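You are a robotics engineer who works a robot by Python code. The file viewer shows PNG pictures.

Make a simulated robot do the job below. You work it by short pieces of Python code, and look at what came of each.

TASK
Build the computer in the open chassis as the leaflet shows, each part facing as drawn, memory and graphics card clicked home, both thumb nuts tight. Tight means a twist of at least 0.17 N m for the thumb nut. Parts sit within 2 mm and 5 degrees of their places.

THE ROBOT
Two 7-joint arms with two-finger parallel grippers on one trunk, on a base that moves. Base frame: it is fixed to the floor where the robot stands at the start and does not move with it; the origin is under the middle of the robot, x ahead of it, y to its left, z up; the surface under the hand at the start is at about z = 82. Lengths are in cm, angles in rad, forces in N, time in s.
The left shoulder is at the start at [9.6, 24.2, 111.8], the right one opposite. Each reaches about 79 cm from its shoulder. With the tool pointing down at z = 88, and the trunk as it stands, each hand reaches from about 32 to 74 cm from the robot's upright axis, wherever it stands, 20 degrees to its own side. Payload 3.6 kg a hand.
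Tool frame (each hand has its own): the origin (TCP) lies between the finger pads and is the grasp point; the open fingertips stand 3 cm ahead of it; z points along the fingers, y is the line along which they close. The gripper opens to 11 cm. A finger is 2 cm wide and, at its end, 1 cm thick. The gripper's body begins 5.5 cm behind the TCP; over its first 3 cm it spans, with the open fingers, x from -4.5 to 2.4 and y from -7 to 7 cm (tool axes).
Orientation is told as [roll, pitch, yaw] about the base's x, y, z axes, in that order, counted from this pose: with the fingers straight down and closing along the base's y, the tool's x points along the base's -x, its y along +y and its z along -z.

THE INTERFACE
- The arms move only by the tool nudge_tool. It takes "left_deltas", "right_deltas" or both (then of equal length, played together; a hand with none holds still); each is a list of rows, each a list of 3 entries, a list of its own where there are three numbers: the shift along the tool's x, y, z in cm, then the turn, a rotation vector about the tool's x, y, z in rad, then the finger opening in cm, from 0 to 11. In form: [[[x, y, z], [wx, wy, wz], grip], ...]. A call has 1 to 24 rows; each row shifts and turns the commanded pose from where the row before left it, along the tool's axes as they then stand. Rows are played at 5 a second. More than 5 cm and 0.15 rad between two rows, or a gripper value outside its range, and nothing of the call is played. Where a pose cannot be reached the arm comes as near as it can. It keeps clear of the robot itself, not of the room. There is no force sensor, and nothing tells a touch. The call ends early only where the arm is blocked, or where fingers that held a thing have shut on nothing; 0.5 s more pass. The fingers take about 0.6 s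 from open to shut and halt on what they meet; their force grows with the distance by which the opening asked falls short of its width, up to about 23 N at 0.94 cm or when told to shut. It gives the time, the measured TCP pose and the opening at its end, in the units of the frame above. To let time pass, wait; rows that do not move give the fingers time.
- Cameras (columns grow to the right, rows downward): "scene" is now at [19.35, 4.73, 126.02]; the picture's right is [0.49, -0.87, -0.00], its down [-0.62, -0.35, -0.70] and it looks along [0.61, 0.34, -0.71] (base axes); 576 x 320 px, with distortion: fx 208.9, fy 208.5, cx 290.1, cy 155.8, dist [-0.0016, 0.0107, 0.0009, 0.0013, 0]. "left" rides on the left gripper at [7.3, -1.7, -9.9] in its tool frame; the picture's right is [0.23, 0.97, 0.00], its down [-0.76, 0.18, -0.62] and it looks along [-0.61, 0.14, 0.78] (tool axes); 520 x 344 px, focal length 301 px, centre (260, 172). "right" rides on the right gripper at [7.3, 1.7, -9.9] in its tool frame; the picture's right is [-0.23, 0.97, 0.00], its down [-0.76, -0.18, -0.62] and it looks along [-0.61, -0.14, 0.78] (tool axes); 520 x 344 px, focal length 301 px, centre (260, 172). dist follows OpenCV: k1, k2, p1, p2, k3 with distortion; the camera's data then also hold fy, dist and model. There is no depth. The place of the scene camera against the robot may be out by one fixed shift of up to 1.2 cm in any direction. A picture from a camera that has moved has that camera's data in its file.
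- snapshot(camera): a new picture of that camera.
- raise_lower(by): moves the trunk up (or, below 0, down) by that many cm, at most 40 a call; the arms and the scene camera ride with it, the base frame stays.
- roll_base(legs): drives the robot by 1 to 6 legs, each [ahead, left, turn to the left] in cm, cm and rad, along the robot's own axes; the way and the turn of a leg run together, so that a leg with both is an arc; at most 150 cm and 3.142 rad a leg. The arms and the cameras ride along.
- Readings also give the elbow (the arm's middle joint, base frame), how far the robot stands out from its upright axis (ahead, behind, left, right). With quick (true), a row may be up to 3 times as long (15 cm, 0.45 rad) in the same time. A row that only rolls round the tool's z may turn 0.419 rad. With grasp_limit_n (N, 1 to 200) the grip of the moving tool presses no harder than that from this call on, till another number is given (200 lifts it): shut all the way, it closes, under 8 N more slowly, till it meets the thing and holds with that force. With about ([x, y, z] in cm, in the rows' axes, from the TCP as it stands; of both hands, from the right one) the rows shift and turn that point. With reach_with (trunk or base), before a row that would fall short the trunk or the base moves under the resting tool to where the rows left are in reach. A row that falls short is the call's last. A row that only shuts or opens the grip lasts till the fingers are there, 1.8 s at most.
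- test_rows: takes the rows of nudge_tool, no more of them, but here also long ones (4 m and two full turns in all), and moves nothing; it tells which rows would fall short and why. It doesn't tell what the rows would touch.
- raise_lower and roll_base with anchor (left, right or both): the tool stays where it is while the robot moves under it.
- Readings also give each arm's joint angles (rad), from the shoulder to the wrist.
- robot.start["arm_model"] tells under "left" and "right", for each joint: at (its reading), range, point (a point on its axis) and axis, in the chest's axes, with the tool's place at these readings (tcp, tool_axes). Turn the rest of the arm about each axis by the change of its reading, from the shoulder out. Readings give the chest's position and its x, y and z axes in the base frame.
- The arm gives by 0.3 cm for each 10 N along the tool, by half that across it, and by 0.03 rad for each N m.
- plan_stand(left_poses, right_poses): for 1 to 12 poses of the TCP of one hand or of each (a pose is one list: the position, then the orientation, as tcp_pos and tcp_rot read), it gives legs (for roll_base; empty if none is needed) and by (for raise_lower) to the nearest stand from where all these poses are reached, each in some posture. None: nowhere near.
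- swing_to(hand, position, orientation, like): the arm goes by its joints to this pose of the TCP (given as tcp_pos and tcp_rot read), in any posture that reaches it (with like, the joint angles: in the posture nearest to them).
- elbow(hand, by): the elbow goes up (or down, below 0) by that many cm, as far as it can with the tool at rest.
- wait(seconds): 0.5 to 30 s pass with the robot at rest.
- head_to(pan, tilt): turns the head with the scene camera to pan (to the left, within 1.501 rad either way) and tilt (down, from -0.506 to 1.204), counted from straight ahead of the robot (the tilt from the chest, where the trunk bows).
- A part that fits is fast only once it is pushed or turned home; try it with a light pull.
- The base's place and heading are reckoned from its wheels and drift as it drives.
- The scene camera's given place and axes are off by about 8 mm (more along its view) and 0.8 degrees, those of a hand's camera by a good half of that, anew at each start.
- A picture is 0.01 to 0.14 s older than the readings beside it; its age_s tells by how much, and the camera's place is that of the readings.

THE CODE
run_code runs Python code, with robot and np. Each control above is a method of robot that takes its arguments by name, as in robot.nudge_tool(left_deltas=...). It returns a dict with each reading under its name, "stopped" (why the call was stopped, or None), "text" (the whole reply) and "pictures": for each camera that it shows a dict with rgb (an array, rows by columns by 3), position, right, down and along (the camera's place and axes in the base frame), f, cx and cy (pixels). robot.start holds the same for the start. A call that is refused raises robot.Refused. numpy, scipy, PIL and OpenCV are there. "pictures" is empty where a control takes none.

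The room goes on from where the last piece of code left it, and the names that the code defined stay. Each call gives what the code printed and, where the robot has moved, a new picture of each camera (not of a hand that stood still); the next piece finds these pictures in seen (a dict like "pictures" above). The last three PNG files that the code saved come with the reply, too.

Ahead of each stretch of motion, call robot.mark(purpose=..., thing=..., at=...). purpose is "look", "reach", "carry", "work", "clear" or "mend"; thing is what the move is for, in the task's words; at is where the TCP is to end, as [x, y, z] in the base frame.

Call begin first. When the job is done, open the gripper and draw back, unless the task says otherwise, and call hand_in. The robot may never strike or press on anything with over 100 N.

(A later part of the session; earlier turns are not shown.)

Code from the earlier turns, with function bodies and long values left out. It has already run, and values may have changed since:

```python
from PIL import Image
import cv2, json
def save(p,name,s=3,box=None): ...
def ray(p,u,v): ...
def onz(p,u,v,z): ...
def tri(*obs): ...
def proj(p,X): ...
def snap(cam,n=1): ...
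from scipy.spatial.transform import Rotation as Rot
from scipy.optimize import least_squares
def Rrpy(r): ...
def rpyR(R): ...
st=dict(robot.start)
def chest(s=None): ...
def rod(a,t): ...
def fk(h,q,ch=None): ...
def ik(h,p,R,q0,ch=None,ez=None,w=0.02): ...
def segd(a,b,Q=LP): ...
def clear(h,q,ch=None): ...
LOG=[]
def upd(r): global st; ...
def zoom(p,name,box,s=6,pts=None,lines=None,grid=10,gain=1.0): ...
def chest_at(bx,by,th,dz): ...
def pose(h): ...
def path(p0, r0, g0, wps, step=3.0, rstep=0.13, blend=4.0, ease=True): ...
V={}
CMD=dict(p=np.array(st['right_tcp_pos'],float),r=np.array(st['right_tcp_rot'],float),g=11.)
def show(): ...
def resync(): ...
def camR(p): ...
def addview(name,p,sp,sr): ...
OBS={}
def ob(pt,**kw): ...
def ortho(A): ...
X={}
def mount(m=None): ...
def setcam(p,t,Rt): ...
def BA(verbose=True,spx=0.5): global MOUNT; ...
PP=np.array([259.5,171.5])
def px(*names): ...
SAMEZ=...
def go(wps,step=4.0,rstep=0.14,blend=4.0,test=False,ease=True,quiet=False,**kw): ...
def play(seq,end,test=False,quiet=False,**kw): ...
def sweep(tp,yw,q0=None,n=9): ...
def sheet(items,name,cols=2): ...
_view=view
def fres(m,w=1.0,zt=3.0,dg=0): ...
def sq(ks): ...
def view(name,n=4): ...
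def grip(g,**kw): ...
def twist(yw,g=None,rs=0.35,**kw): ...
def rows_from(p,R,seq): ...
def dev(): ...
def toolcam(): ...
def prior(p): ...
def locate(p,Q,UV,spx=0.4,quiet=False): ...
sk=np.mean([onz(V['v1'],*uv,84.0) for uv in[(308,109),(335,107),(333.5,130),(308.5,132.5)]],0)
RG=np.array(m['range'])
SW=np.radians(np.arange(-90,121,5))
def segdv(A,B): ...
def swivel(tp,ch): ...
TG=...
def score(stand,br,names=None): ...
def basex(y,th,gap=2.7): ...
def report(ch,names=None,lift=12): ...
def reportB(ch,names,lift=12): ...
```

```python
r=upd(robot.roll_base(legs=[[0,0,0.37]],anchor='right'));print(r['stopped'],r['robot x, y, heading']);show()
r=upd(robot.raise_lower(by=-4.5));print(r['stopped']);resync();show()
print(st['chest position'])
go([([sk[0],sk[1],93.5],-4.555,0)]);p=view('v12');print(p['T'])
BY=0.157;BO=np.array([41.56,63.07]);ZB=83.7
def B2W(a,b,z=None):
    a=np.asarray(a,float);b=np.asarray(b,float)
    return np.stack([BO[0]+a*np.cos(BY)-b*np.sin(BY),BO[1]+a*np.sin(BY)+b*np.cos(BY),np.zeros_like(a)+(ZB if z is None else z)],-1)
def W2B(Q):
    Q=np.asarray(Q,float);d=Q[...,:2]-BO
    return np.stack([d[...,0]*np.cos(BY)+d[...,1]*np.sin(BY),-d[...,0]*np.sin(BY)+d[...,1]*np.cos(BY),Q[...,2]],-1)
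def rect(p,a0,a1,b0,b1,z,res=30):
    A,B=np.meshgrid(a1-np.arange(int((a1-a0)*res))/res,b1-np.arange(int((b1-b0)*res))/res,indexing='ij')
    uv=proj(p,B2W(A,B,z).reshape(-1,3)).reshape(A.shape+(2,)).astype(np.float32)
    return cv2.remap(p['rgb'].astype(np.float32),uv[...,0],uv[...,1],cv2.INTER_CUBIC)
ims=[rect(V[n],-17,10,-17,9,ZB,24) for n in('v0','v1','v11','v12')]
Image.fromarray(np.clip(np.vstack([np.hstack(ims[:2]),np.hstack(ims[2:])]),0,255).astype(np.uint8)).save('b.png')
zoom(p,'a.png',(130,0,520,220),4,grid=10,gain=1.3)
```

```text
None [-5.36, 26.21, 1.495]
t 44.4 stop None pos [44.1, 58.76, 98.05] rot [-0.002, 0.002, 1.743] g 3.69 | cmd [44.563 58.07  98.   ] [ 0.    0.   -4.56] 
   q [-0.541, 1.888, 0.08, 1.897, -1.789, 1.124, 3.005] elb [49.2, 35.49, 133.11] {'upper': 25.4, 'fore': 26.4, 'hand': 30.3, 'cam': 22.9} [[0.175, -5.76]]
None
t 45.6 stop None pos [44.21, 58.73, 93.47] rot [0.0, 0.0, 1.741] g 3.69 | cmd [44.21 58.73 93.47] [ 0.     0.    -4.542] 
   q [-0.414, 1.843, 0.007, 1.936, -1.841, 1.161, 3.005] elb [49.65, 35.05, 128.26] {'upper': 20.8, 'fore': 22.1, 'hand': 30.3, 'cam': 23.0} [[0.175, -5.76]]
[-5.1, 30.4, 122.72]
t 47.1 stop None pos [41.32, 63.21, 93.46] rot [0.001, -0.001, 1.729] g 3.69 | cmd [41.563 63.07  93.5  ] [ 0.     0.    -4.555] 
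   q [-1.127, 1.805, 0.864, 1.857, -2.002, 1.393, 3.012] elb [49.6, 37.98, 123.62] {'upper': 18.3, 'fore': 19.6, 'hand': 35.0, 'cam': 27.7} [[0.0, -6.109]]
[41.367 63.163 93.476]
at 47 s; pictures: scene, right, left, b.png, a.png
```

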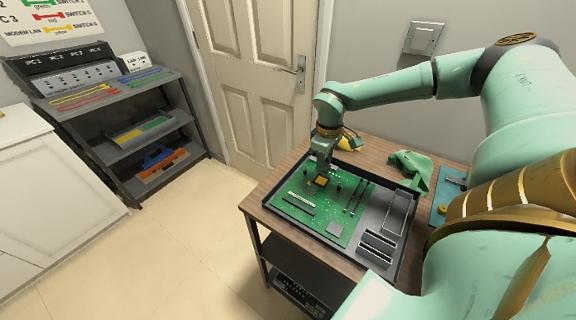

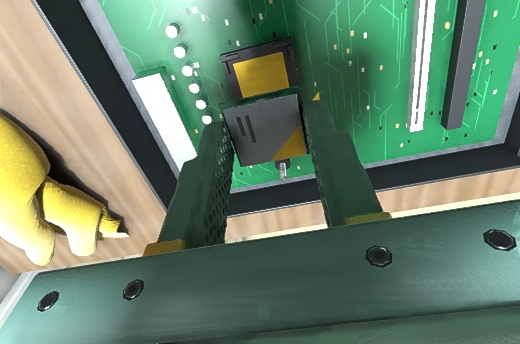

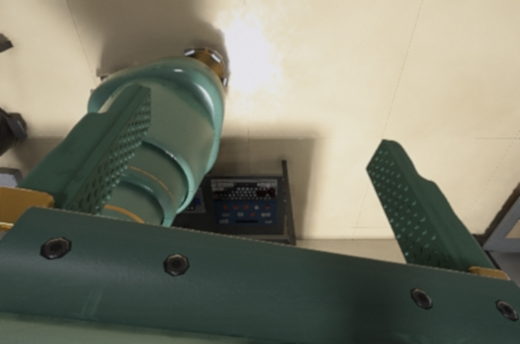

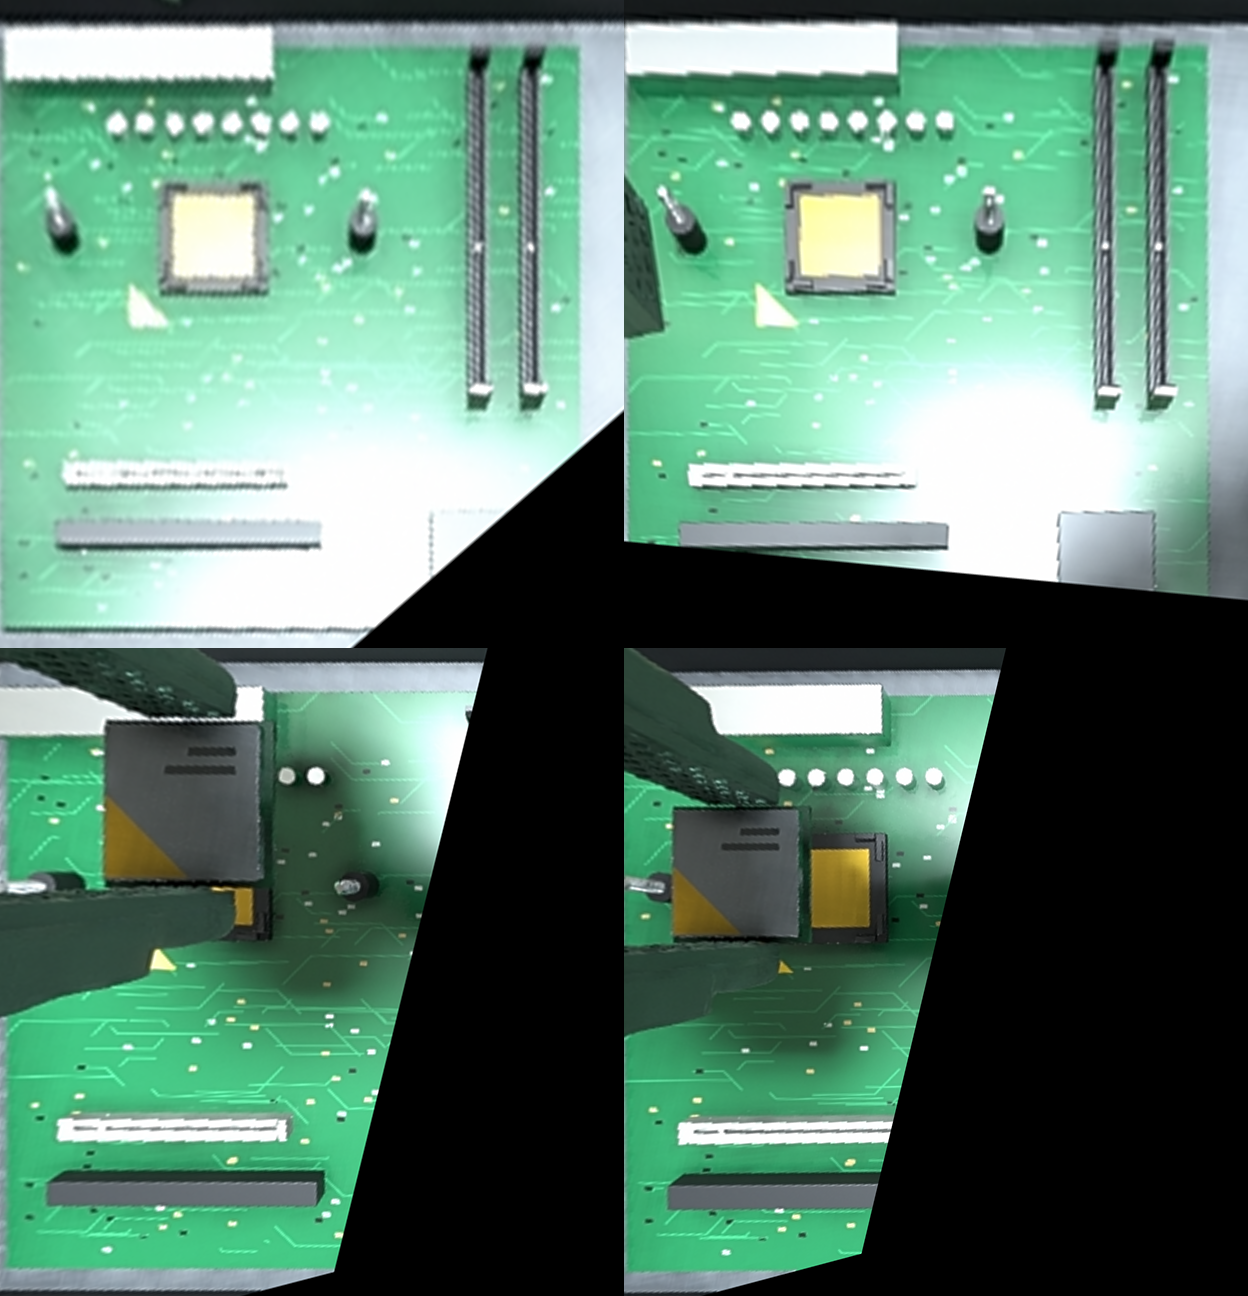

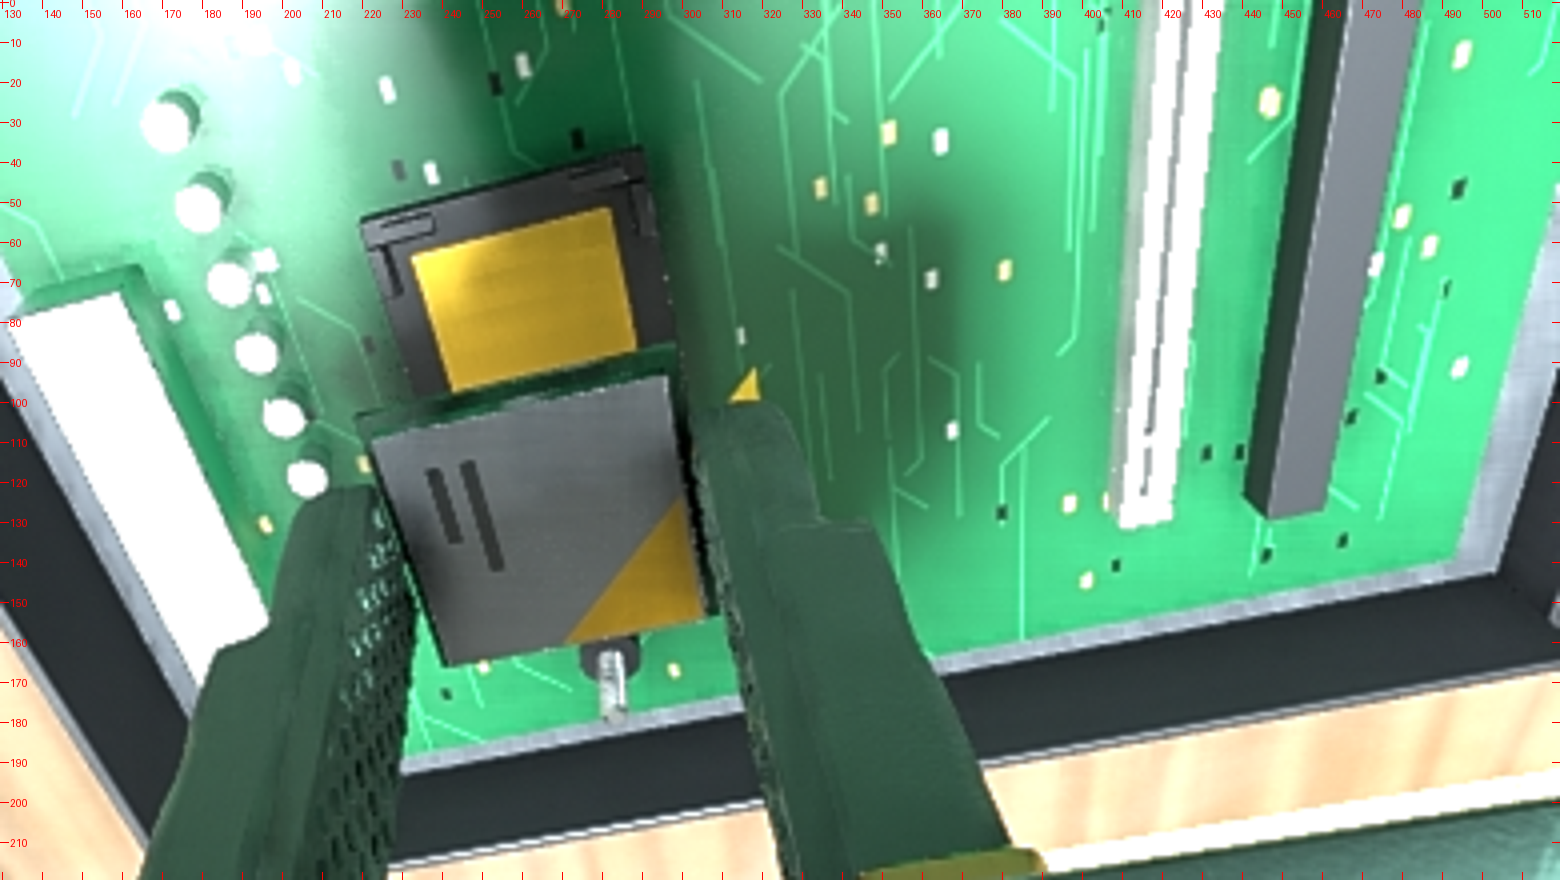

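```python
from scipy import ndimage as ni
def blobs(p,z=None,res=30):
    a0,a1,b0,b1=-16.3,7.8,-15.0,8.6;z=ZB if z is None else z
    I=rect(p,a0,a1,b0,b1,z,res);I8=np.clip(I,0,255).astype(np.uint8)
    bg=cv2.medianBlur(I8,25).astype(np.float32)
    green=(bg[...,1]>bg[...,0]*1.15)&(bg[...,1]>45)
    D=(I[...,0]-bg[...,0])/(bg[...,1]+10);Dk=(bg[...,1]-I[...,1])/(bg[...,1]+10)
    out=[]
    for sgn,E in((1,D),(-1,Dk)):
        E=cv2.GaussianBlur(E,(0,0),1.0);lab,n=ni.label(E>0.22)
        for i,sl in enumerate(ni.find_objects(lab)):
            h,w=sl[0].stop-sl[0].start,sl[1].stop-sl[1].start;mk=lab[sl]==i+1
            if not(3<=h<=11 and 6<=w<=15 and mk.sum()>=18 and mk.mean()>0.55 and E[sl].max()>0.33):continue
            wt=(E[sl]-0.15)*mk;cy,cx=ni.center_of_mass(wt);cy+=sl[0].start;cx+=sl[1].start
            if not green[int(cy),int(cx)]:continue
            Q=B2W(a1-cy/res,b1-cx/res,z);uv=proj(p,Q)[0]
            if 4<uv[0]<515 and 4<uv[1]<250:out.append((Q,uv,sgn))
    return out
MAP={}
def match(p,bl,tol=0.16,search=0.9):
    ks=list(MAP);Mq=np.array([X.get(k,MAP[k][0]) for k in ks]);Ms=np.array([MAP[k][1] for k in ks]);Bq=np.array([b[0] for b in bl]);Bs=np.array([b[2] for b in bl])
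    d=Mq[None,:,:2]-Bq[:,None,:2];same=Bs[:,None]==Ms[None];cand=d[(np.linalg.norm(d,axis=2)<search)&same]
    cnt=[(np.linalg.norm(cand-c,axis=1)<tol*0.8).sum() for c in cand];c=cand[np.argmax(cnt)];c=cand[np.linalg.norm(cand-c,axis=1)<tol].mean(0)
    zb=Bq[:,0]+1j*Bq[:,1];zm=Mq[:,0]+1j*Mq[:,1];z0=zb.mean();A,B=1,c[0]+1j*c[1]+z0
    for it in range(3):
        e=np.abs(zm[None]-(A*(zb-z0)+B)[:,None])+9*~same;j=e.argmin(1);ok=e.min(1)<tol
        if ok.sum()>=5:A,B=np.linalg.lstsq(np.stack([zb[ok]-z0,np.ones(ok.sum())],1),zm[j[ok]],rcond=None)[0]
    return [(i,ks[j[i]]) for i in range(len(bl)) if ok[i]],A*(zb-z0)+B
def addboard(n,grow=True):
    p=V[n];bl=blobs(p);mt,zz=match(p,bl) if MAP else ([],np.array([b[0][0]+1j*b[0][1] for b in bl]))
    for i,k in mt:ob(k,**{n:bl[i][1]})
    if grow:
        for i,b in enumerate(bl):
            if i not in dict(mt):
                k='#%d'%len(MAP);MAP[k]=(np.array([zz[i].real,zz[i].imag,ZB]),b[2]);ob(k,**{n:b[1]});BZ.append(k)
    print(n,len(bl),'matched',len(mt))
BZ=['bd_BR'];SAMEZ.append(BZ)
V['v12']['sig']=(np.array([0.4,0.4,0.08]),np.array([0.002,0.002,0.01]))
for n in('v11','v12','v1','v0'):addboard(n)
ob('pad_FR',v1=(308.3,109.3),v11=(318.3,91.7),v12=(282,51.2));ob('pad_BR',v1=(308,132.6),v12=(232.4,63.6))
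SAMEZ.append(['pad_FR','pad_BR'])
import time;t0=time.time();BA();print(time.time()-t0);px('pad','bd','mat')
go([([sk[0],sk[1],87.0],-4.555,0)],test=True)
sheet([('v12',(210,28,320,175),8,dict(gain=1.7)),('v11',(280,28,340,125),10,dict(gain=2))],'a.png')
```

```text
v11 74 matched 0
v12 58 matched 32
v1 38 matched 18
v0 21 matched 15
rms 0.18 mount [ 0.081 -0.261  0.292] [1.555 0.704 5.215] sd [0.028 0.025 0.031] [1.224 1.503 1.528]
bad [('cpu_g', 'R1', [0.6, -1.5])]
R1 [0.473 0.286 0.034] [ 0.504 -0.01  12.53 ]
v0 [-0.007 -0.013  0.035] [-0.414 -0.428 -0.349]
v1 [-0.029 -0.012 -0.028] [-0.431  0.442 -0.504]
v11 [ 0.029 -0.027 -0.006] [ 0.081 -0.327  0.285]
v12 [ 0.184 -0.318  0.014] [-0.552  0.226 -8.876]
v2 [ 0.037 -0.007 -0.023] [-0.21  -0.694 -1.332]
v3 [-0.047  0.007  0.01 ] [ 1.461  0.977 -0.279]
v4 [-0.063 -0.059  0.017] [-1.199  0.355 -0.014]
v5 [ 0.036  0.05  -0.085] [ 0.053 -0.476  0.748]
v6 [-0.005  0.056  0.01 ] [ 0.154  0.18  -0.72 ]
v8 [ 0.037  0.018 -0.041] [ 0.291 -0.45   0.684]
v9 [-0.008 -0.007  0.049] [-0.176  0.233  0.025]
2.0991411209106445
matBR [84.25 -6.52 82.56] [0.1  0.1  0.08]
matBL [77.31 36.74 82.56] [0.11 0.09 0.08]
bd_BR [52.21 49.18 83.32] [0.08 0.07 0.09]
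pad_FR [40.32 61.29 83.78] [0.07 0.07 0.13]
pad_BR [43.54 61.78 83.78] [0.07 0.07 0.13]
2 right hand would fall short: row 1, 2 (row 1: joint 1, 7 at its end (1 is at the shoulder); short by 2.3 cm and 0.0 rad; another posture of the arm reaches the last pose; with reach_with the robot looks for a place from which the rows are in reach)
at 47 s; pictures: scene, a.png
```

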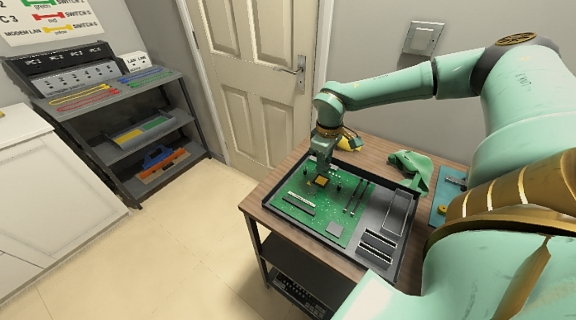

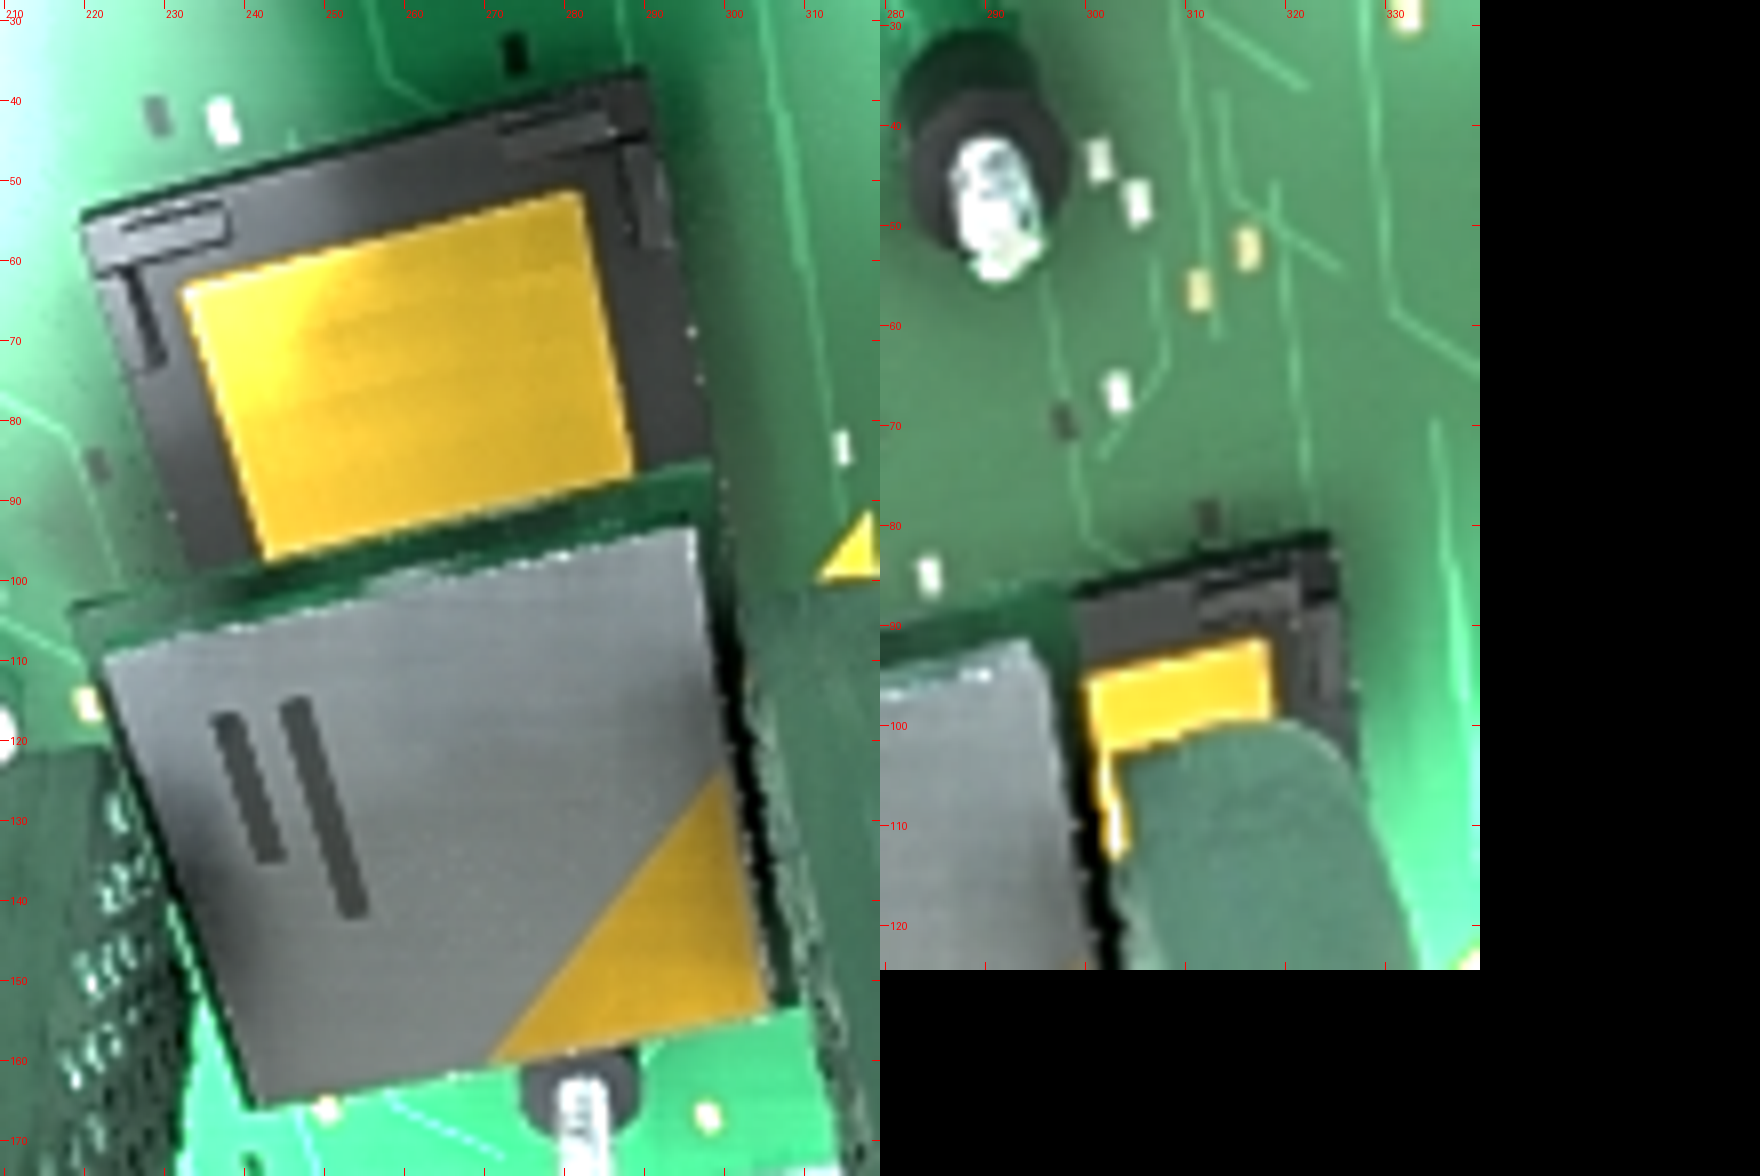

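```python
EP=dict(R=np.eye(3),t=np.zeros(3))
def shift_epoch(at,dxy,dyaw):
    R=Rot.from_euler('z',dyaw).as_matrix();at=np.array(at,float);t=at+[dxy[0],dxy[1],0]-R@at
    EP['R'],EP['t']=R@EP['R'],R@EP['t']+t
    CMD['p']=R@CMD['p']+t;CMD['r']=CMD['r']+[0,0,dyaw];upd(LOG.pop())
def upd(r):
    LOG.append({k:v for k,v in r.items() if k!='pictures'})
    st.update({k:v for k,v in r.items() if k not in('pictures','text')})
    for k in('right_tcp_pos','right_elbow','chest position'):st[k]=(EP['R']@np.array(r[k])+EP['t']).round(2).tolist()
    st['chest axes']=(np.array(r['chest axes'])@EP['R'].T).tolist()
    st['right_tcp_rot']=rpyR(EP['R']@Rrpy(r['right_tcp_rot'])).round(4).tolist()
    return r
def tomap(d):
    d['position']=EP['R']@d['position']+EP['t']
    for k in('right','down','along'):d[k]=EP['R']@d[k]
    return d
def view(name,n=4):
    p=_view(name,n);tomap(p['raw']);p['cx'],p['cy']=PP;p['sig']=(0.08,0.002);p['cmd']=(CMD['p'].copy(),CMD['r'].copy());setcam(p,*prior(p));return p
p=V['v12'];shift_epoch(prior(p)[0],p['d'][:2],p['d'][5]);p=view('v12');p['sig']=(np.array([0.12,0.12,0.08]),0.0025)
ZB=83.32
sweep(CMD['p'],-4.555);print();sweep([41.7,63.1,87],-4.555)
```

```text
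75 [-1.27  1.78  1.03  1.85 -2.05  1.44  2.98] -- [ 50.  37. 123.] [17.2, 18.3, 34.5, 27.3]
  60 [-0.8   1.93  0.41  1.85 -1.81  1.18  3.07] -- [ 49.  39. 128.] [21.6, 23.7, 34.5, 27.3]
  45 [-0.67  2.13  0.13  1.85 -1.55  0.92  3.1 ] -- [ 46.  42. 132.] [25.1, 28.4, 34.5, 27.3]
  30 [-0.66  2.33 -0.05  1.85 -1.24  0.68  3.04] -- [ 43.  45. 136.] [27.8, 31.9, 34.5, 27.3]
  15 [-0.69  2.53 -0.19  1.85 -0.78  0.49  2.8 ] OK [ 39.  49. 138.] [29.5, 33.8, 34.5, 27.3]
  0 [-0.75  2.72 -0.33  1.85 -0.1   0.4   2.27] -- [ 35.  52. 139.] [30.3, 34.8, 34.5, 27.3]
  -15 [-0.84  2.91 -0.47  1.85  0.54  0.49  1.7 ] -- [ 30.  56. 138.] [30.5, 35.0, 34.5, 27.3]
  -30 [-0.94  3.08 -0.62  1.85  0.89  0.68  1.35] -- [ 25.  58. 136.] [30.5, 35.0, 34.5, 27.3]
  -45 [-1.07  3.23 -0.79  1.85  1.07  0.92  1.16] -- [ 21.  60. 132.] [30.5, 35.0, 34.5, 27.3]

  75 [-1.77  1.84  1.42  1.75 -2.12  1.34  3.01] -- [ 49.  38. 119.] [14.9, 15.7, 34.9, 28.1]
  60 [-1.22  1.93  0.71  1.75 -1.89  1.09  3.12] -- [ 49.  41. 123.] [19.4, 20.9, 34.9, 28.1]
  45 [-1.    2.1   0.33  1.75 -1.65  0.84  3.18] -- [ 47.  44. 127.] [23.2, 25.7, 34.9, 28.1]
  30 [-0.93  2.29  0.1   1.75 -1.35  0.6   3.15] -- [ 44.  48. 130.] [26.2, 29.9, 34.9, 28.1]
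  15 [-0.92  2.48 -0.08  1.75 -0.89  0.4   2.93] OK [ 40.  51. 132.] [28.3, 32.5, 34.9, 28.1]
  0 [-0.96  2.67 -0.24  1.75 -0.08  0.3   2.3 ] -- [ 36.  55. 133.] [29.7, 34.0, 34.9, 28.1]
  -15 [-1.03  2.86 -0.39  1.75  0.68  0.4   1.62] -- [ 31.  58. 132.] [30.3, 34.7, 34.9, 28.1]
  -30 [-1.12  3.03 -0.55  1.75  1.04  0.6   1.3 ] -- [ 27.  60. 130.] [30.5, 34.9, 34.9, 28.1]
  -45 [-1.23  3.18 -0.72  1.75  1.21  0.84  1.14] -- [ 22.  61. 127.] [30.5, 34.9, 34.9, 28.1]
at 47 s; pictures: none, as the robot has not moved
```

```python
def sweep(tp,yw,q0=None,sws=np.arange(75,-46,-15),ch=None):
    q=np.array(st['right_joint angles'] if q0 is None else q0);R=Rrpy([0,0,yw] if np.isscalar(yw) else yw);tp=np.array(tp,float)
    sh=fk('right',q,ch)[2][1];w=tp-19*R[:,2];a=(w-sh)/np.linalg.norm(w-sh);up=np.array([0,0,1.])-a[2]*a;up/=np.linalg.norm(up);rt=np.cross(a,up)
    for sw in np.radians(sws):
        nrm=np.cross(a,np.cos(sw)*up+np.sin(sw)*rt);qq=q.copy()
        def f(x):
            p,B,pts=fk('right',x,ch);return np.r_[p-tp,20*Rot.from_matrix(B@R.T).as_rotvec(),(pts[3]-sh)@nrm,0.01*(x-qq)]
        q=least_squares(f,q).x
        print(' ',int(round(np.degrees(sw))),q.round(2),'OK' if np.all((q>RG[:,0])&(q<RG[:,1])) else '--',fk('right',q,ch)[2][3].round(0),[float(v) for v in clear('right',q,ch).values()])
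for dz in(6,5,3.5):
    print(dz);sweep([41.7,63.1,87],-4.555,sws=[85,80,75,70],ch=chest_at(-5.5,26.3,1.486,dz))
TC=toolcam()
def fitsq(uvs,s=3.386,z0=2.8):
    Q=np.array([[-1,1],[-1,-1],[1,-1],[1,1]])*s/2
    def f(x):
        P_=np.c_[Q,np.zeros(4)]@Rot.from_rotvec(x[3:]).as_matrix().T+x[:3];return np.r_[(proj(TC,P_)-uvs).ravel()/0.3,x[3:5]/0.02]
    r=least_squares(f,[0,0,z0,0,0,0]);return r.x,np.abs(r.fun[:8]).max()*0.3
print(fitsq(np.array([(305.8,154),(240.7,166.3),(222,109.6),(295.8,93.2)])))
V['v12']['d']=np.zeros(6)
ob('pad_FL',v1=(334.8,107));ob('pad_BL',v1=(333.5,130.2))
BA(False);px('pad');zp=X['pad_FR'][2]
print([W2B(X[k]) for k in('pad_FR','pad_BR')],[W2B(onz(V['v1'],*OBS[k]['v1'],zp)) for k in('pad_FL','pad_BL')],[W2B(onz(V['v12'],*uv,zp)) for uv in[(242.5,97.5),(288.7,86)]])
print('board edges',[W2B(onz(V['v11'],*uv,ZB)) for uv in[(164.5,0),(204.5,108),(477.5,155),(516,0),(370,174.5),(258,194)]],W2B(X['bd_BR']))
```

```text
6
  85 [-2.14  1.76  2.    1.88 -2.25  1.59  2.91] -- [ 50.  36. 113.] [10.1, 11.1, 34.9, 28.1]
  80 [-1.76  1.74  1.57  1.88 -2.17  1.5   2.96] -- [ 50.  37. 115.] [11.5, 12.7, 34.9, 28.1]
  75 [-1.38  1.76  1.14  1.88 -2.09  1.41  3.01] -- [ 50.  38. 117.] [13.1, 14.4, 34.9, 28.1]
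  70 [-1.1   1.79  0.81  1.88 -2.01  1.32  3.05] -- [ 50.  38. 119.] [14.6, 16.1, 34.9, 28.1]
5
  85 [-2.1   1.73  1.99  1.9  -2.24  1.61  2.91] -- [ 50.  36. 113.] [9.7, 10.9, 34.9, 28.1]
  80 [-1.66  1.72  1.51  1.9  -2.16  1.52  2.96] -- [ 50.  37. 115.] [11.1, 12.4, 34.9, 28.1]
  75 [-1.25  1.74  1.05  1.9  -2.08  1.43  3.  ] -- [ 50.  38. 117.] [12.6, 14.1, 34.9, 28.1]
  70 [-0.98  1.79  0.72  1.9  -2.    1.34  3.04] -- [ 50.  38. 118.] [14.1, 15.8, 34.9, 28.1]
3.5
  85 [-2.03  1.7   1.96  1.93 -2.23  1.64  2.9 ] -- [ 50.  36. 112.] [9.2, 10.6, 34.9, 28.1]
  80 [-1.49  1.7   1.37  1.93 -2.14  1.54  2.95] -- [ 50.  37. 114.] [10.5, 12.0, 34.9, 28.1]
  75 [-1.04  1.73  0.88  1.93 -2.06  1.45  3.  ] OK [ 50.  37. 116.] [12.0, 13.6, 34.9, 28.1]
  70 [-0.79  1.78  0.58  1.93 -1.99  1.36  3.03] -- [ 50.  38. 118.] [13.5, 15.3, 34.9, 28.1]
(array([-0.078, -0.033,  2.817,  0.018,  0.017,  0.012]), np.float64(0.4224543137831631))
rms 0.18 mount [ 0.081 -0.26   0.293] [1.601 0.689 5.219] sd [0.027 0.025 0.031] [1.222 1.491 1.493]
bad [('cpu_g', 'R1', [0.6, -1.5])]
pad_FR [40.33 61.28 83.78] [0.06 0.07 0.13]
pad_BR [43.54 61.77 83.78] [0.07 0.07 0.13]
[array([-1.499, -1.573, 83.782]), array([ 1.751, -1.592, 83.783])] [array([-1.57 ,  1.653, 83.782]), array([ 1.745,  1.684, 83.782])] [array([ 1.753,  0.799, 83.782]), array([-1.479,  0.751, 83.782])]
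board edges [array([  8.222, -10.806,  83.32 ]), array([ 8.395, -2.208, 83.32 ]), array([-16.045,   9.033,  83.32 ]), array([-15.989,  -4.869,  83.32 ]), array([-5.68 ,  9.052, 83.32 ]), array([ 6.301,  8.955, 83.32 ])] [  8.35  -15.387  83.316]
at 47 s; pictures: none, as the robot has not moved
```

```python
twist(-4.39)
r=upd(robot.elbow(hand='right',by=14.3));print(r['stopped'],[l for l in r['text'].split('\n') if 'elbow' in l]);show()
BY=0.157-0.002
SK=B2W(0.126,0.043,83.78);print(SK)
yw=BY-1.5*np.pi+0.012
go([([SK[0],SK[1],90],yw+0.03,0),([SK[0],SK[1],88],yw,0),([SK[0],SK[1],86.8],yw,0)],test=True,step=1)
```

```text
t 48.3 stop None pos [41.64, 62.82, 93.49] rot [0.005, 0.0, 1.8941] g 3.69 | cmd [41.746 62.751 93.5  ] [ 0.    0.   -4.39] 
   q [-1.063, 1.815, 0.787, 1.855, -1.977, 1.37, 2.841] elb [49.32, 37.46, 124.17] {'upper': 18.6, 'fore': 19.9, 'hand': 34.6, 'cam': 27.2} [[0.175, -5.934]]
None ['left_elbow: [-56.3, 25.25, 135.0]', 'right_elbow: [38.76, 49.47, 137.84]']
t 50.4 stop None pos [41.66, 62.82, 93.56] rot [0.003, 0.0, 1.8941] g 3.69 | cmd [41.746 62.751 93.5  ] [ 0.    0.   -4.39] 
   q [-0.689, 2.545, -0.204, 1.861, -0.744, 0.482, 2.609] elb [38.82, 49.18, 137.84] {'upper': 29.6, 'fore': 33.9, 'hand': 34.5, 'cam': 27.1} [[0.175, -5.934]]
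[41.678 63.132 83.78 ]
8 every row is in reach
at 50 s; pictures: scene, right
```

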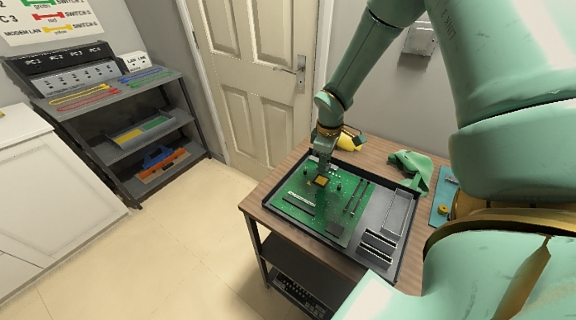

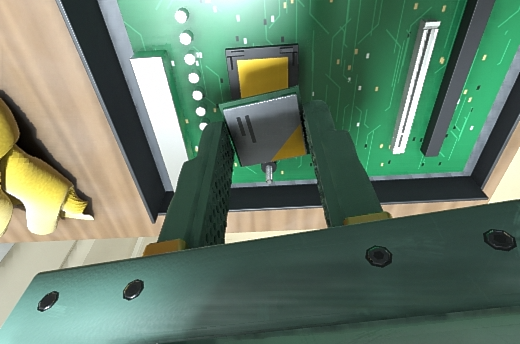

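```python
BY=0.157;view('v13');addboard('v13')
def locb(n,**kw):
    p=view(n);bl=blobs(p);mt,_=match(p,bl);mt=[(i,k) for i,k in mt if k in X]
    return locate(p,[X[k] for i,k in mt],[bl[i][1] for i,k in mt],**kw)
SK=B2W(0.126,0.043,83.78);yw=BY-1.5*np.pi+0.004;inh=np.array([-0.078,-0.033,3.2])
tp=SK-Rrpy([0,0,yw])@inh
go([([tp[0],tp[1],90],yw+0.02,0),([tp[0],tp[1],87.75],yw,0)],step=2)
p=locb('v14');addboard('v14');BA(False)
print('cpu bottom centre',W2B(p['T']+p['RT']@inh),'yaw',rpyR(p['RT'])-[0,0,BY+np.pi/2])
sheet([('v14',(195,65,335,185),7,dict(gain=1.8,pts=[X['pad_FR'],X['pad_BR']])),('v13',(215,35,310,125),9,dict(gain=1.8,pts=[X['pad_FR'],X['pad_BR']]))],'a.png')
```

```text
v13 50 matched 33
t 51.5 stop None pos [41.69, 63.23, 87.64] rot [0.003, -0.002, 1.7301] g 3.69 | cmd [41.658 63.05  87.75 ] [ 0.     0.    -4.551] 
   q [-0.902, 2.552, -0.148, 1.766, -0.646, 0.354, 2.758] elb [38.8, 52.69, 133.29] {'upper': 29.0, 'fore': 33.3, 'hand': 34.9, 'cam': 28.0} [[0.175, -6.109]]
located [41.653 63.022 87.589] [ 0.002 -0.001  1.731] shift [ 0.003 -0.169 -0.014] rms 0.12 n 26
v14 49 matched 33
rms 0.17 mount [ 0.089 -0.258  0.291] [1.661 0.269 5.297] sd [0.026 0.023 0.03 ] [1.136 1.359 1.407]
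bad [('cpu_g', 'R1', [0.6, -1.5])]
cpu bottom centre [ 0.117  0.054 84.411] yaw [ 0.002 -0.001  0.003]
at 52 s; pictures: scene, right, a.png
```

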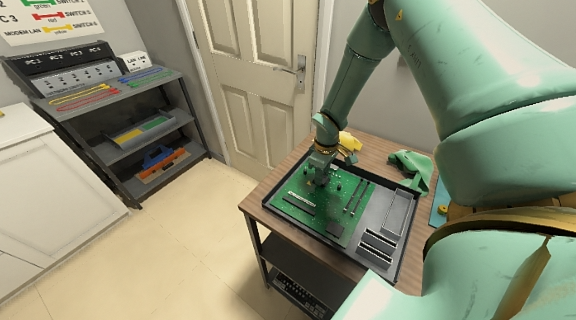

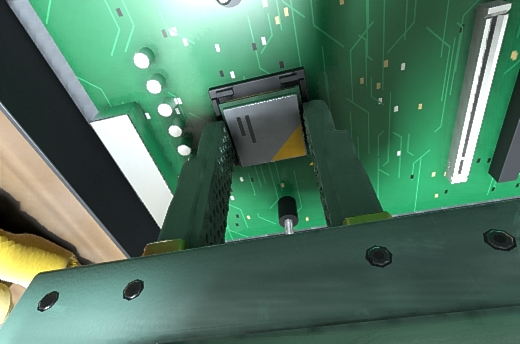

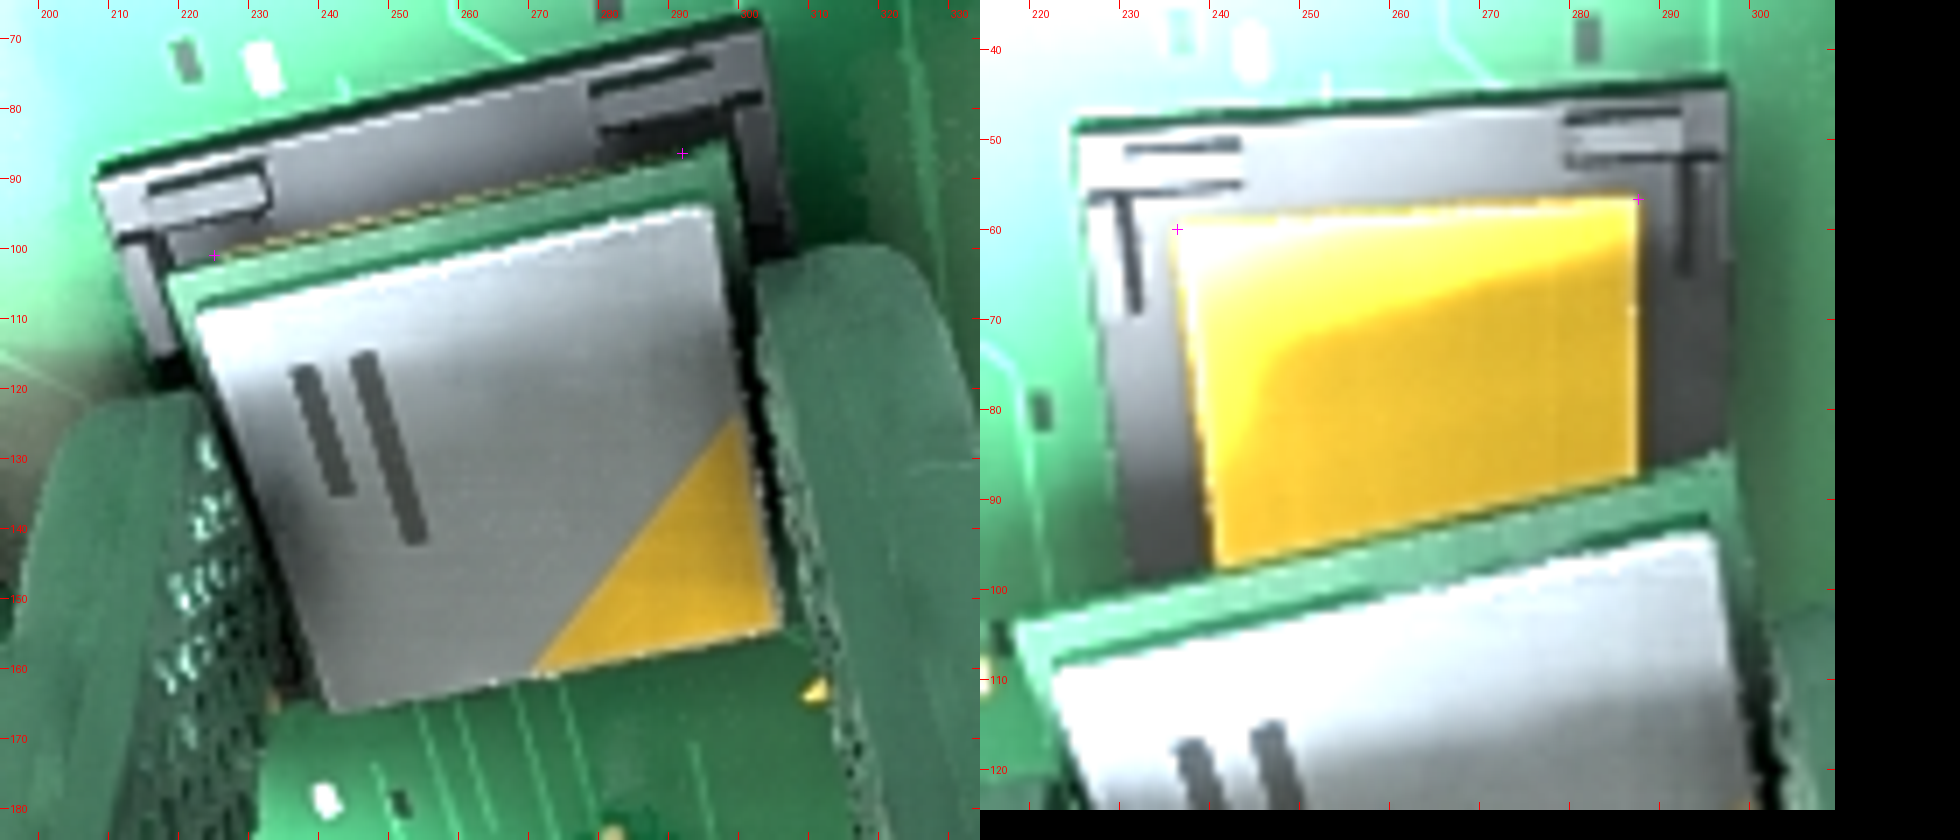

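```python
ob('pad_BR',v13=(235.8,59.3));ob('pad_FR',v13=(287.7,56.2))
ob('sk_BR',v14=(208.3,87.8),v13=(224.5,47.8),v12=(219.5,54));ob('sk_FR',v14=(303.5,66.3),v13=(297.7,42.7),v12=(290.3,35.7),v11=(324.5,80.5));BZ+=['sk_BR','sk_FR']
BA(False)
for a,b in(('pad_FR','pad_BR'),('sk_FR','sk_BR')):
    A_,B_=W2B(X[a]),W2B(X[b]);s=B_[0]-A_[0];print(A_,B_,s,'centre',(A_+B_)/2+[0,s/2,0])
TC=toolcam();p=V['v14']
for z in(2.78,2.82):
    Q=np.array([onz(TC,*uv,z) for uv in[(306.2,154.2),(241.3,166.5),(222.2,109.7),(296,93.4)]]);print(Q.mean(0),np.linalg.norm(Q-np.roll(Q,1,0),axis=1),W2B(p['T']+p['RT']@Q.mean(0)))
Q=np.array([onz(TC,*uv,3.05) for uv in[(218.2,103.6),(298.3,85.2)]]);print(Q,W2B(p['T']+Q@p['RT'].T))
```

```text
rms 0.17 mount [ 0.089 -0.258  0.291] [1.639 0.292 5.285] sd [0.026 0.023 0.03 ] [1.136 1.359 1.407]
bad [('cpu_g', 'R1', [0.6, -1.5])]
[-1.492 -1.547 83.781] [ 1.778 -1.574 83.781] 3.270637856813506 centre [ 0.143  0.075 83.781]
[-2.165 -2.191 83.347] [ 2.456 -2.208 83.346] 4.621682654649755 centre [ 0.145  0.111 83.346]
[-0.065 -0.018  2.78 ] [3.342 3.399 3.34  3.383] [ 0.102  0.039 84.832]
[-0.089 -0.023  2.82 ] [3.353 3.41  3.351 3.394] [ 0.107  0.063 84.792]
[[ 1.816 -1.848  3.05 ]
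 [ 1.835  1.851  3.05 ]] [[ 1.938 -1.836 84.555]
 [-1.761 -1.865 84.564]]
at 52 s; pictures: none, as the robot has not moved
```

```python
RB=Rot.from_euler('z',BY).as_matrix()
go([(CMD['p']+RB@[0.045,0.05,-0.15],yw,0),(CMD['p']+RB@[0.045,0.05,-0.68],yw-0.002,0)],step=0.35,ease=False,blend=0.01)
p=locb('v15');print('cpu bottom centre',W2B(p['T']+p['RT']@inh))
sheet([('v15',(195,65,335,185),9,dict(gain=1.8))],'a.png',1)
```

```text
t 52.2 stop None pos [41.66, 63.14, 87.07] rot [0.002, -0.003, 1.7311] g 3.7 | cmd [41.694 63.106 87.07 ] [ 0.     0.    -4.553] 
   q [-0.925, 2.552, -0.141, 1.756, -0.642, 0.344, 2.761] elb [38.72, 52.62, 132.75] {'upper': 28.9, 'fore': 33.1, 'hand': 34.9, 'cam': 28.0} [[0.175, -6.109]]
located [41.671 63.049 87.036] [ 0.002 -0.001  1.731] shift [-0.02  -0.068  0.036] rms 0.13 n 33
cpu bottom centre [ 0.133  0.044 83.836]
at 52 s; pictures: scene, right, a.png
```

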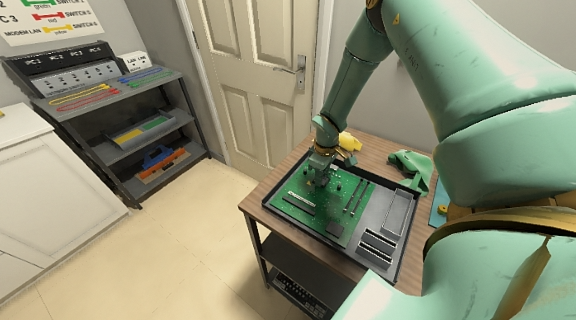

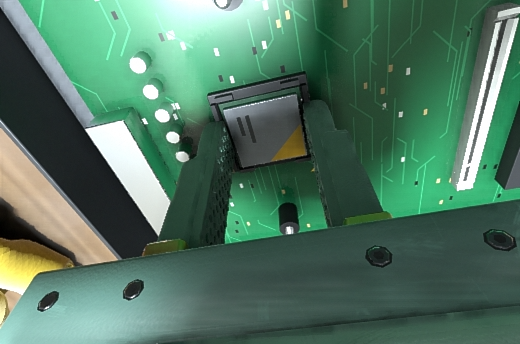

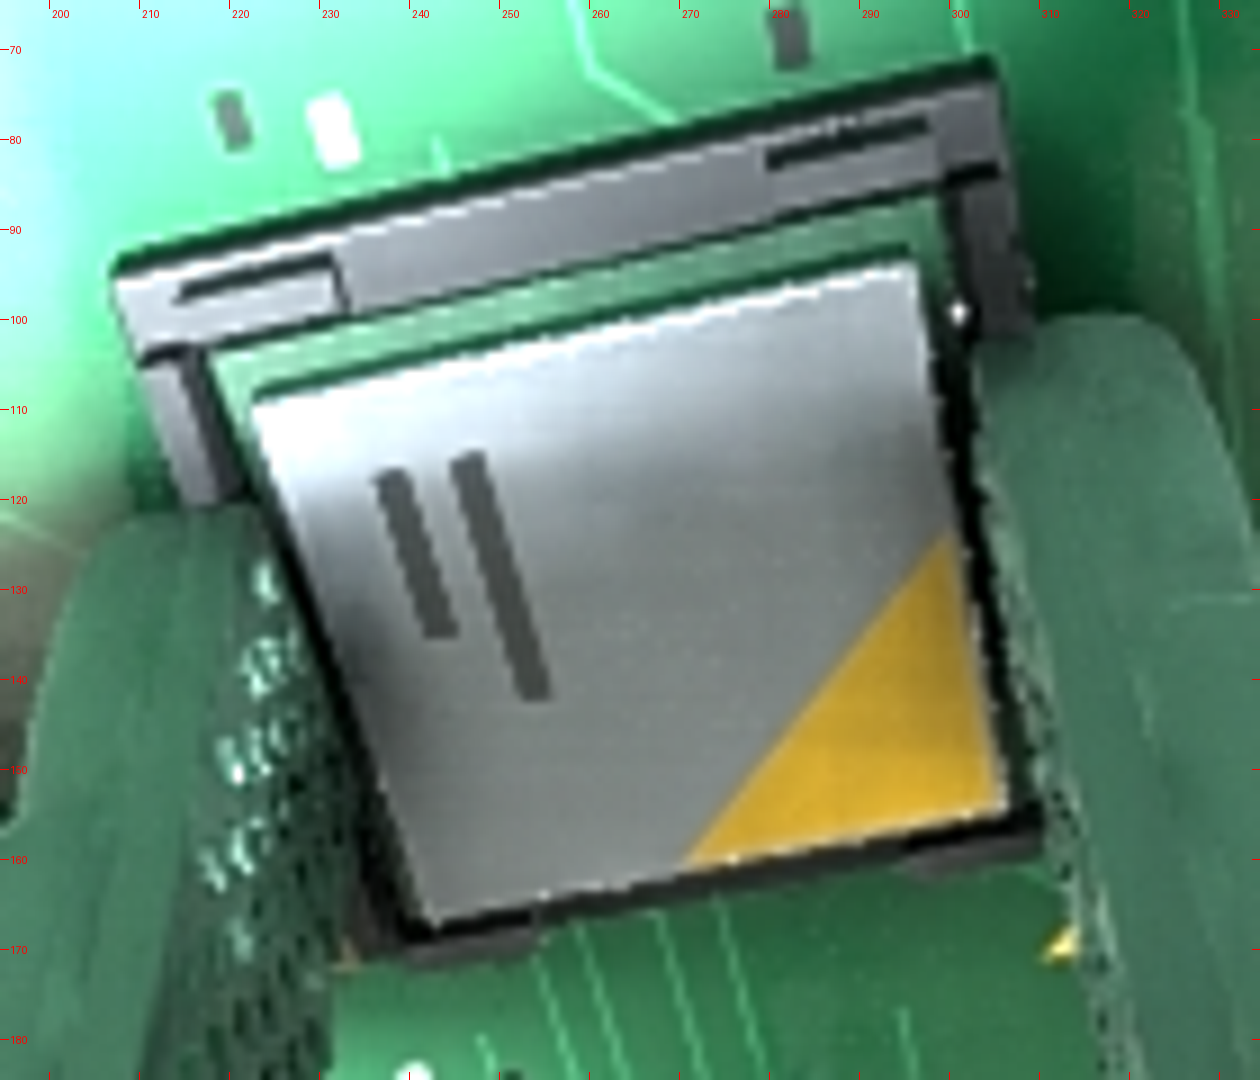

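```python
def steps(L,**kw):
    seq=[(np.array(p,float),Rrpy([0,0,y] if np.isscalar(y) else y),g) for p,y,g in L];p,y,g=L[-1]
    return play(seq,(np.array(p,float),np.array([0,0,y] if np.isscalar(y) else y,float),g),**kw)
def mark(purpose,thing,at): robot.mark(purpose=purpose,thing=thing,at=[round(float(x),2) for x in EP['R'].T@(np.array(at,float)-EP['t'])])
y0=CMD['r'][2];p0=CMD['p']+[0,0,-0.13]
steps([(p0,y0,0),(p0,y0,4.6)])
mark('clear','processor',[49,52,99])
go([(p0+[0,0,6],y0,4.6),([49,52,99],-3.35,4.6)],blend=3,rstep=0.145)
p=view('v16');addboard('v16');BA(False)
zoom(p,'a.png',(0,0,520,260),3,grid=20)
```

```text
t 52.9 stop None pos [41.61, 63.14, 86.85] rot [0.0, -0.003, 1.7311] g 4.6 | cmd [41.694 63.106 86.94 ] [ 0.     0.    -4.553] 
   q [-0.93, 2.552, -0.14, 1.752, -0.642, 0.34, 2.761] elb [38.71, 52.5, 132.82] {'upper': 28.9, 'fore': 33.2, 'hand': 34.9, 'cam': 28.1} [[0.175, -6.109]]
t 55.7 stop None pos [48.84, 51.93, 98.91] rot [-0.005, -0.003, 2.9291] g 4.57 | cmd [49. 52. 99.] [ 0.    0.   -3.35] 
   q [-0.068, 2.269, -0.639, 2.021, -1.196, 0.721, 1.489] elb [44.59, 34.1, 140.56] {'upper': 28.0, 'fore': 25.6, 'hand': 23.7, 'cam': 22.7} [[2.094, -4.538]]
v16 73 matched 40
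rms 0.17 mount [ 0.101 -0.258  0.288] [ 1.554 -0.249  5.301] sd [0.024 0.022 0.03 ] [1.021 1.125 1.392]
bad [('cpu_g', 'R1', [0.6, -1.5])]
at 56 s; pictures: scene, right, a.png
```

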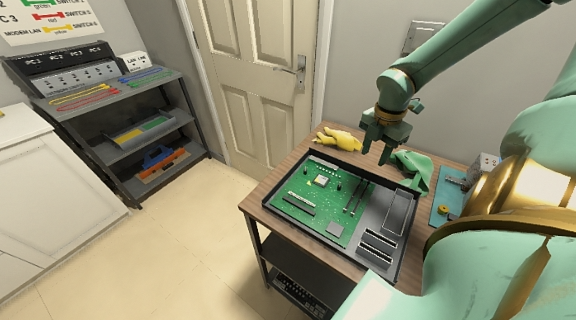

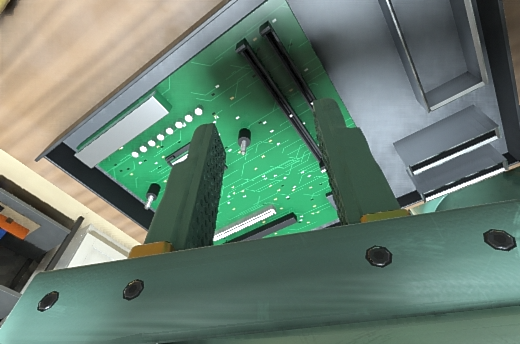

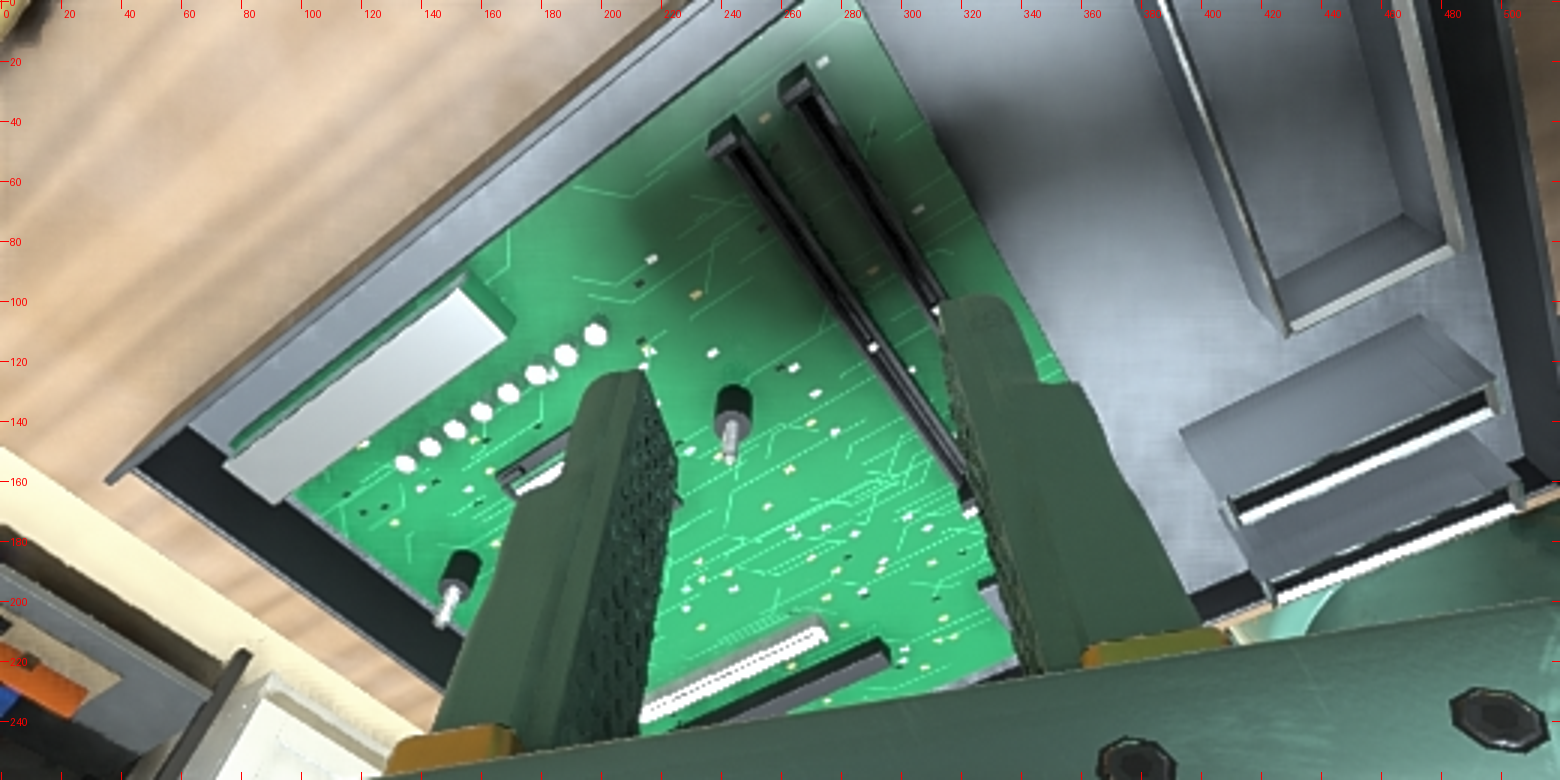

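```python
sheet([('v16',(225,12,335,182),6,dict(gain=2.2)),('v1',(195,65,255,182),8,dict(gain=1.2))],'a.png')
mark('reach','memory stick',[60.8,14,88.3])
go([([62,36,103],-3.1,3),([65,15,100],-2.985,3)],blend=8)
p=view('v17')
zoom(p,'b.png',(0,0,520,260),3,grid=20,pts=[X[k] for k in X if k[:2] in('ra','rh','h1','h2','d1','d2','nu','ps')])
```

```text
t 59.1 stop None pos [65.09, 15.01, 100.04] rot [-0.002, -0.002, -2.9869] g 3.17 | cmd [ 65.  15. 100.] [ 0.     0.    -2.985] 
   q [0.909, 2.363, -1.913, 1.461, -0.997, 1.019, -0.278] elb [41.69, 13.38, 136.03] {'upper': 27.2, 'fore': 20.8, 'hand': 17.8, 'cam': 25.3} [[4.538, -2.793]]
at 59 s; pictures: scene, right, a.png, b.png
```

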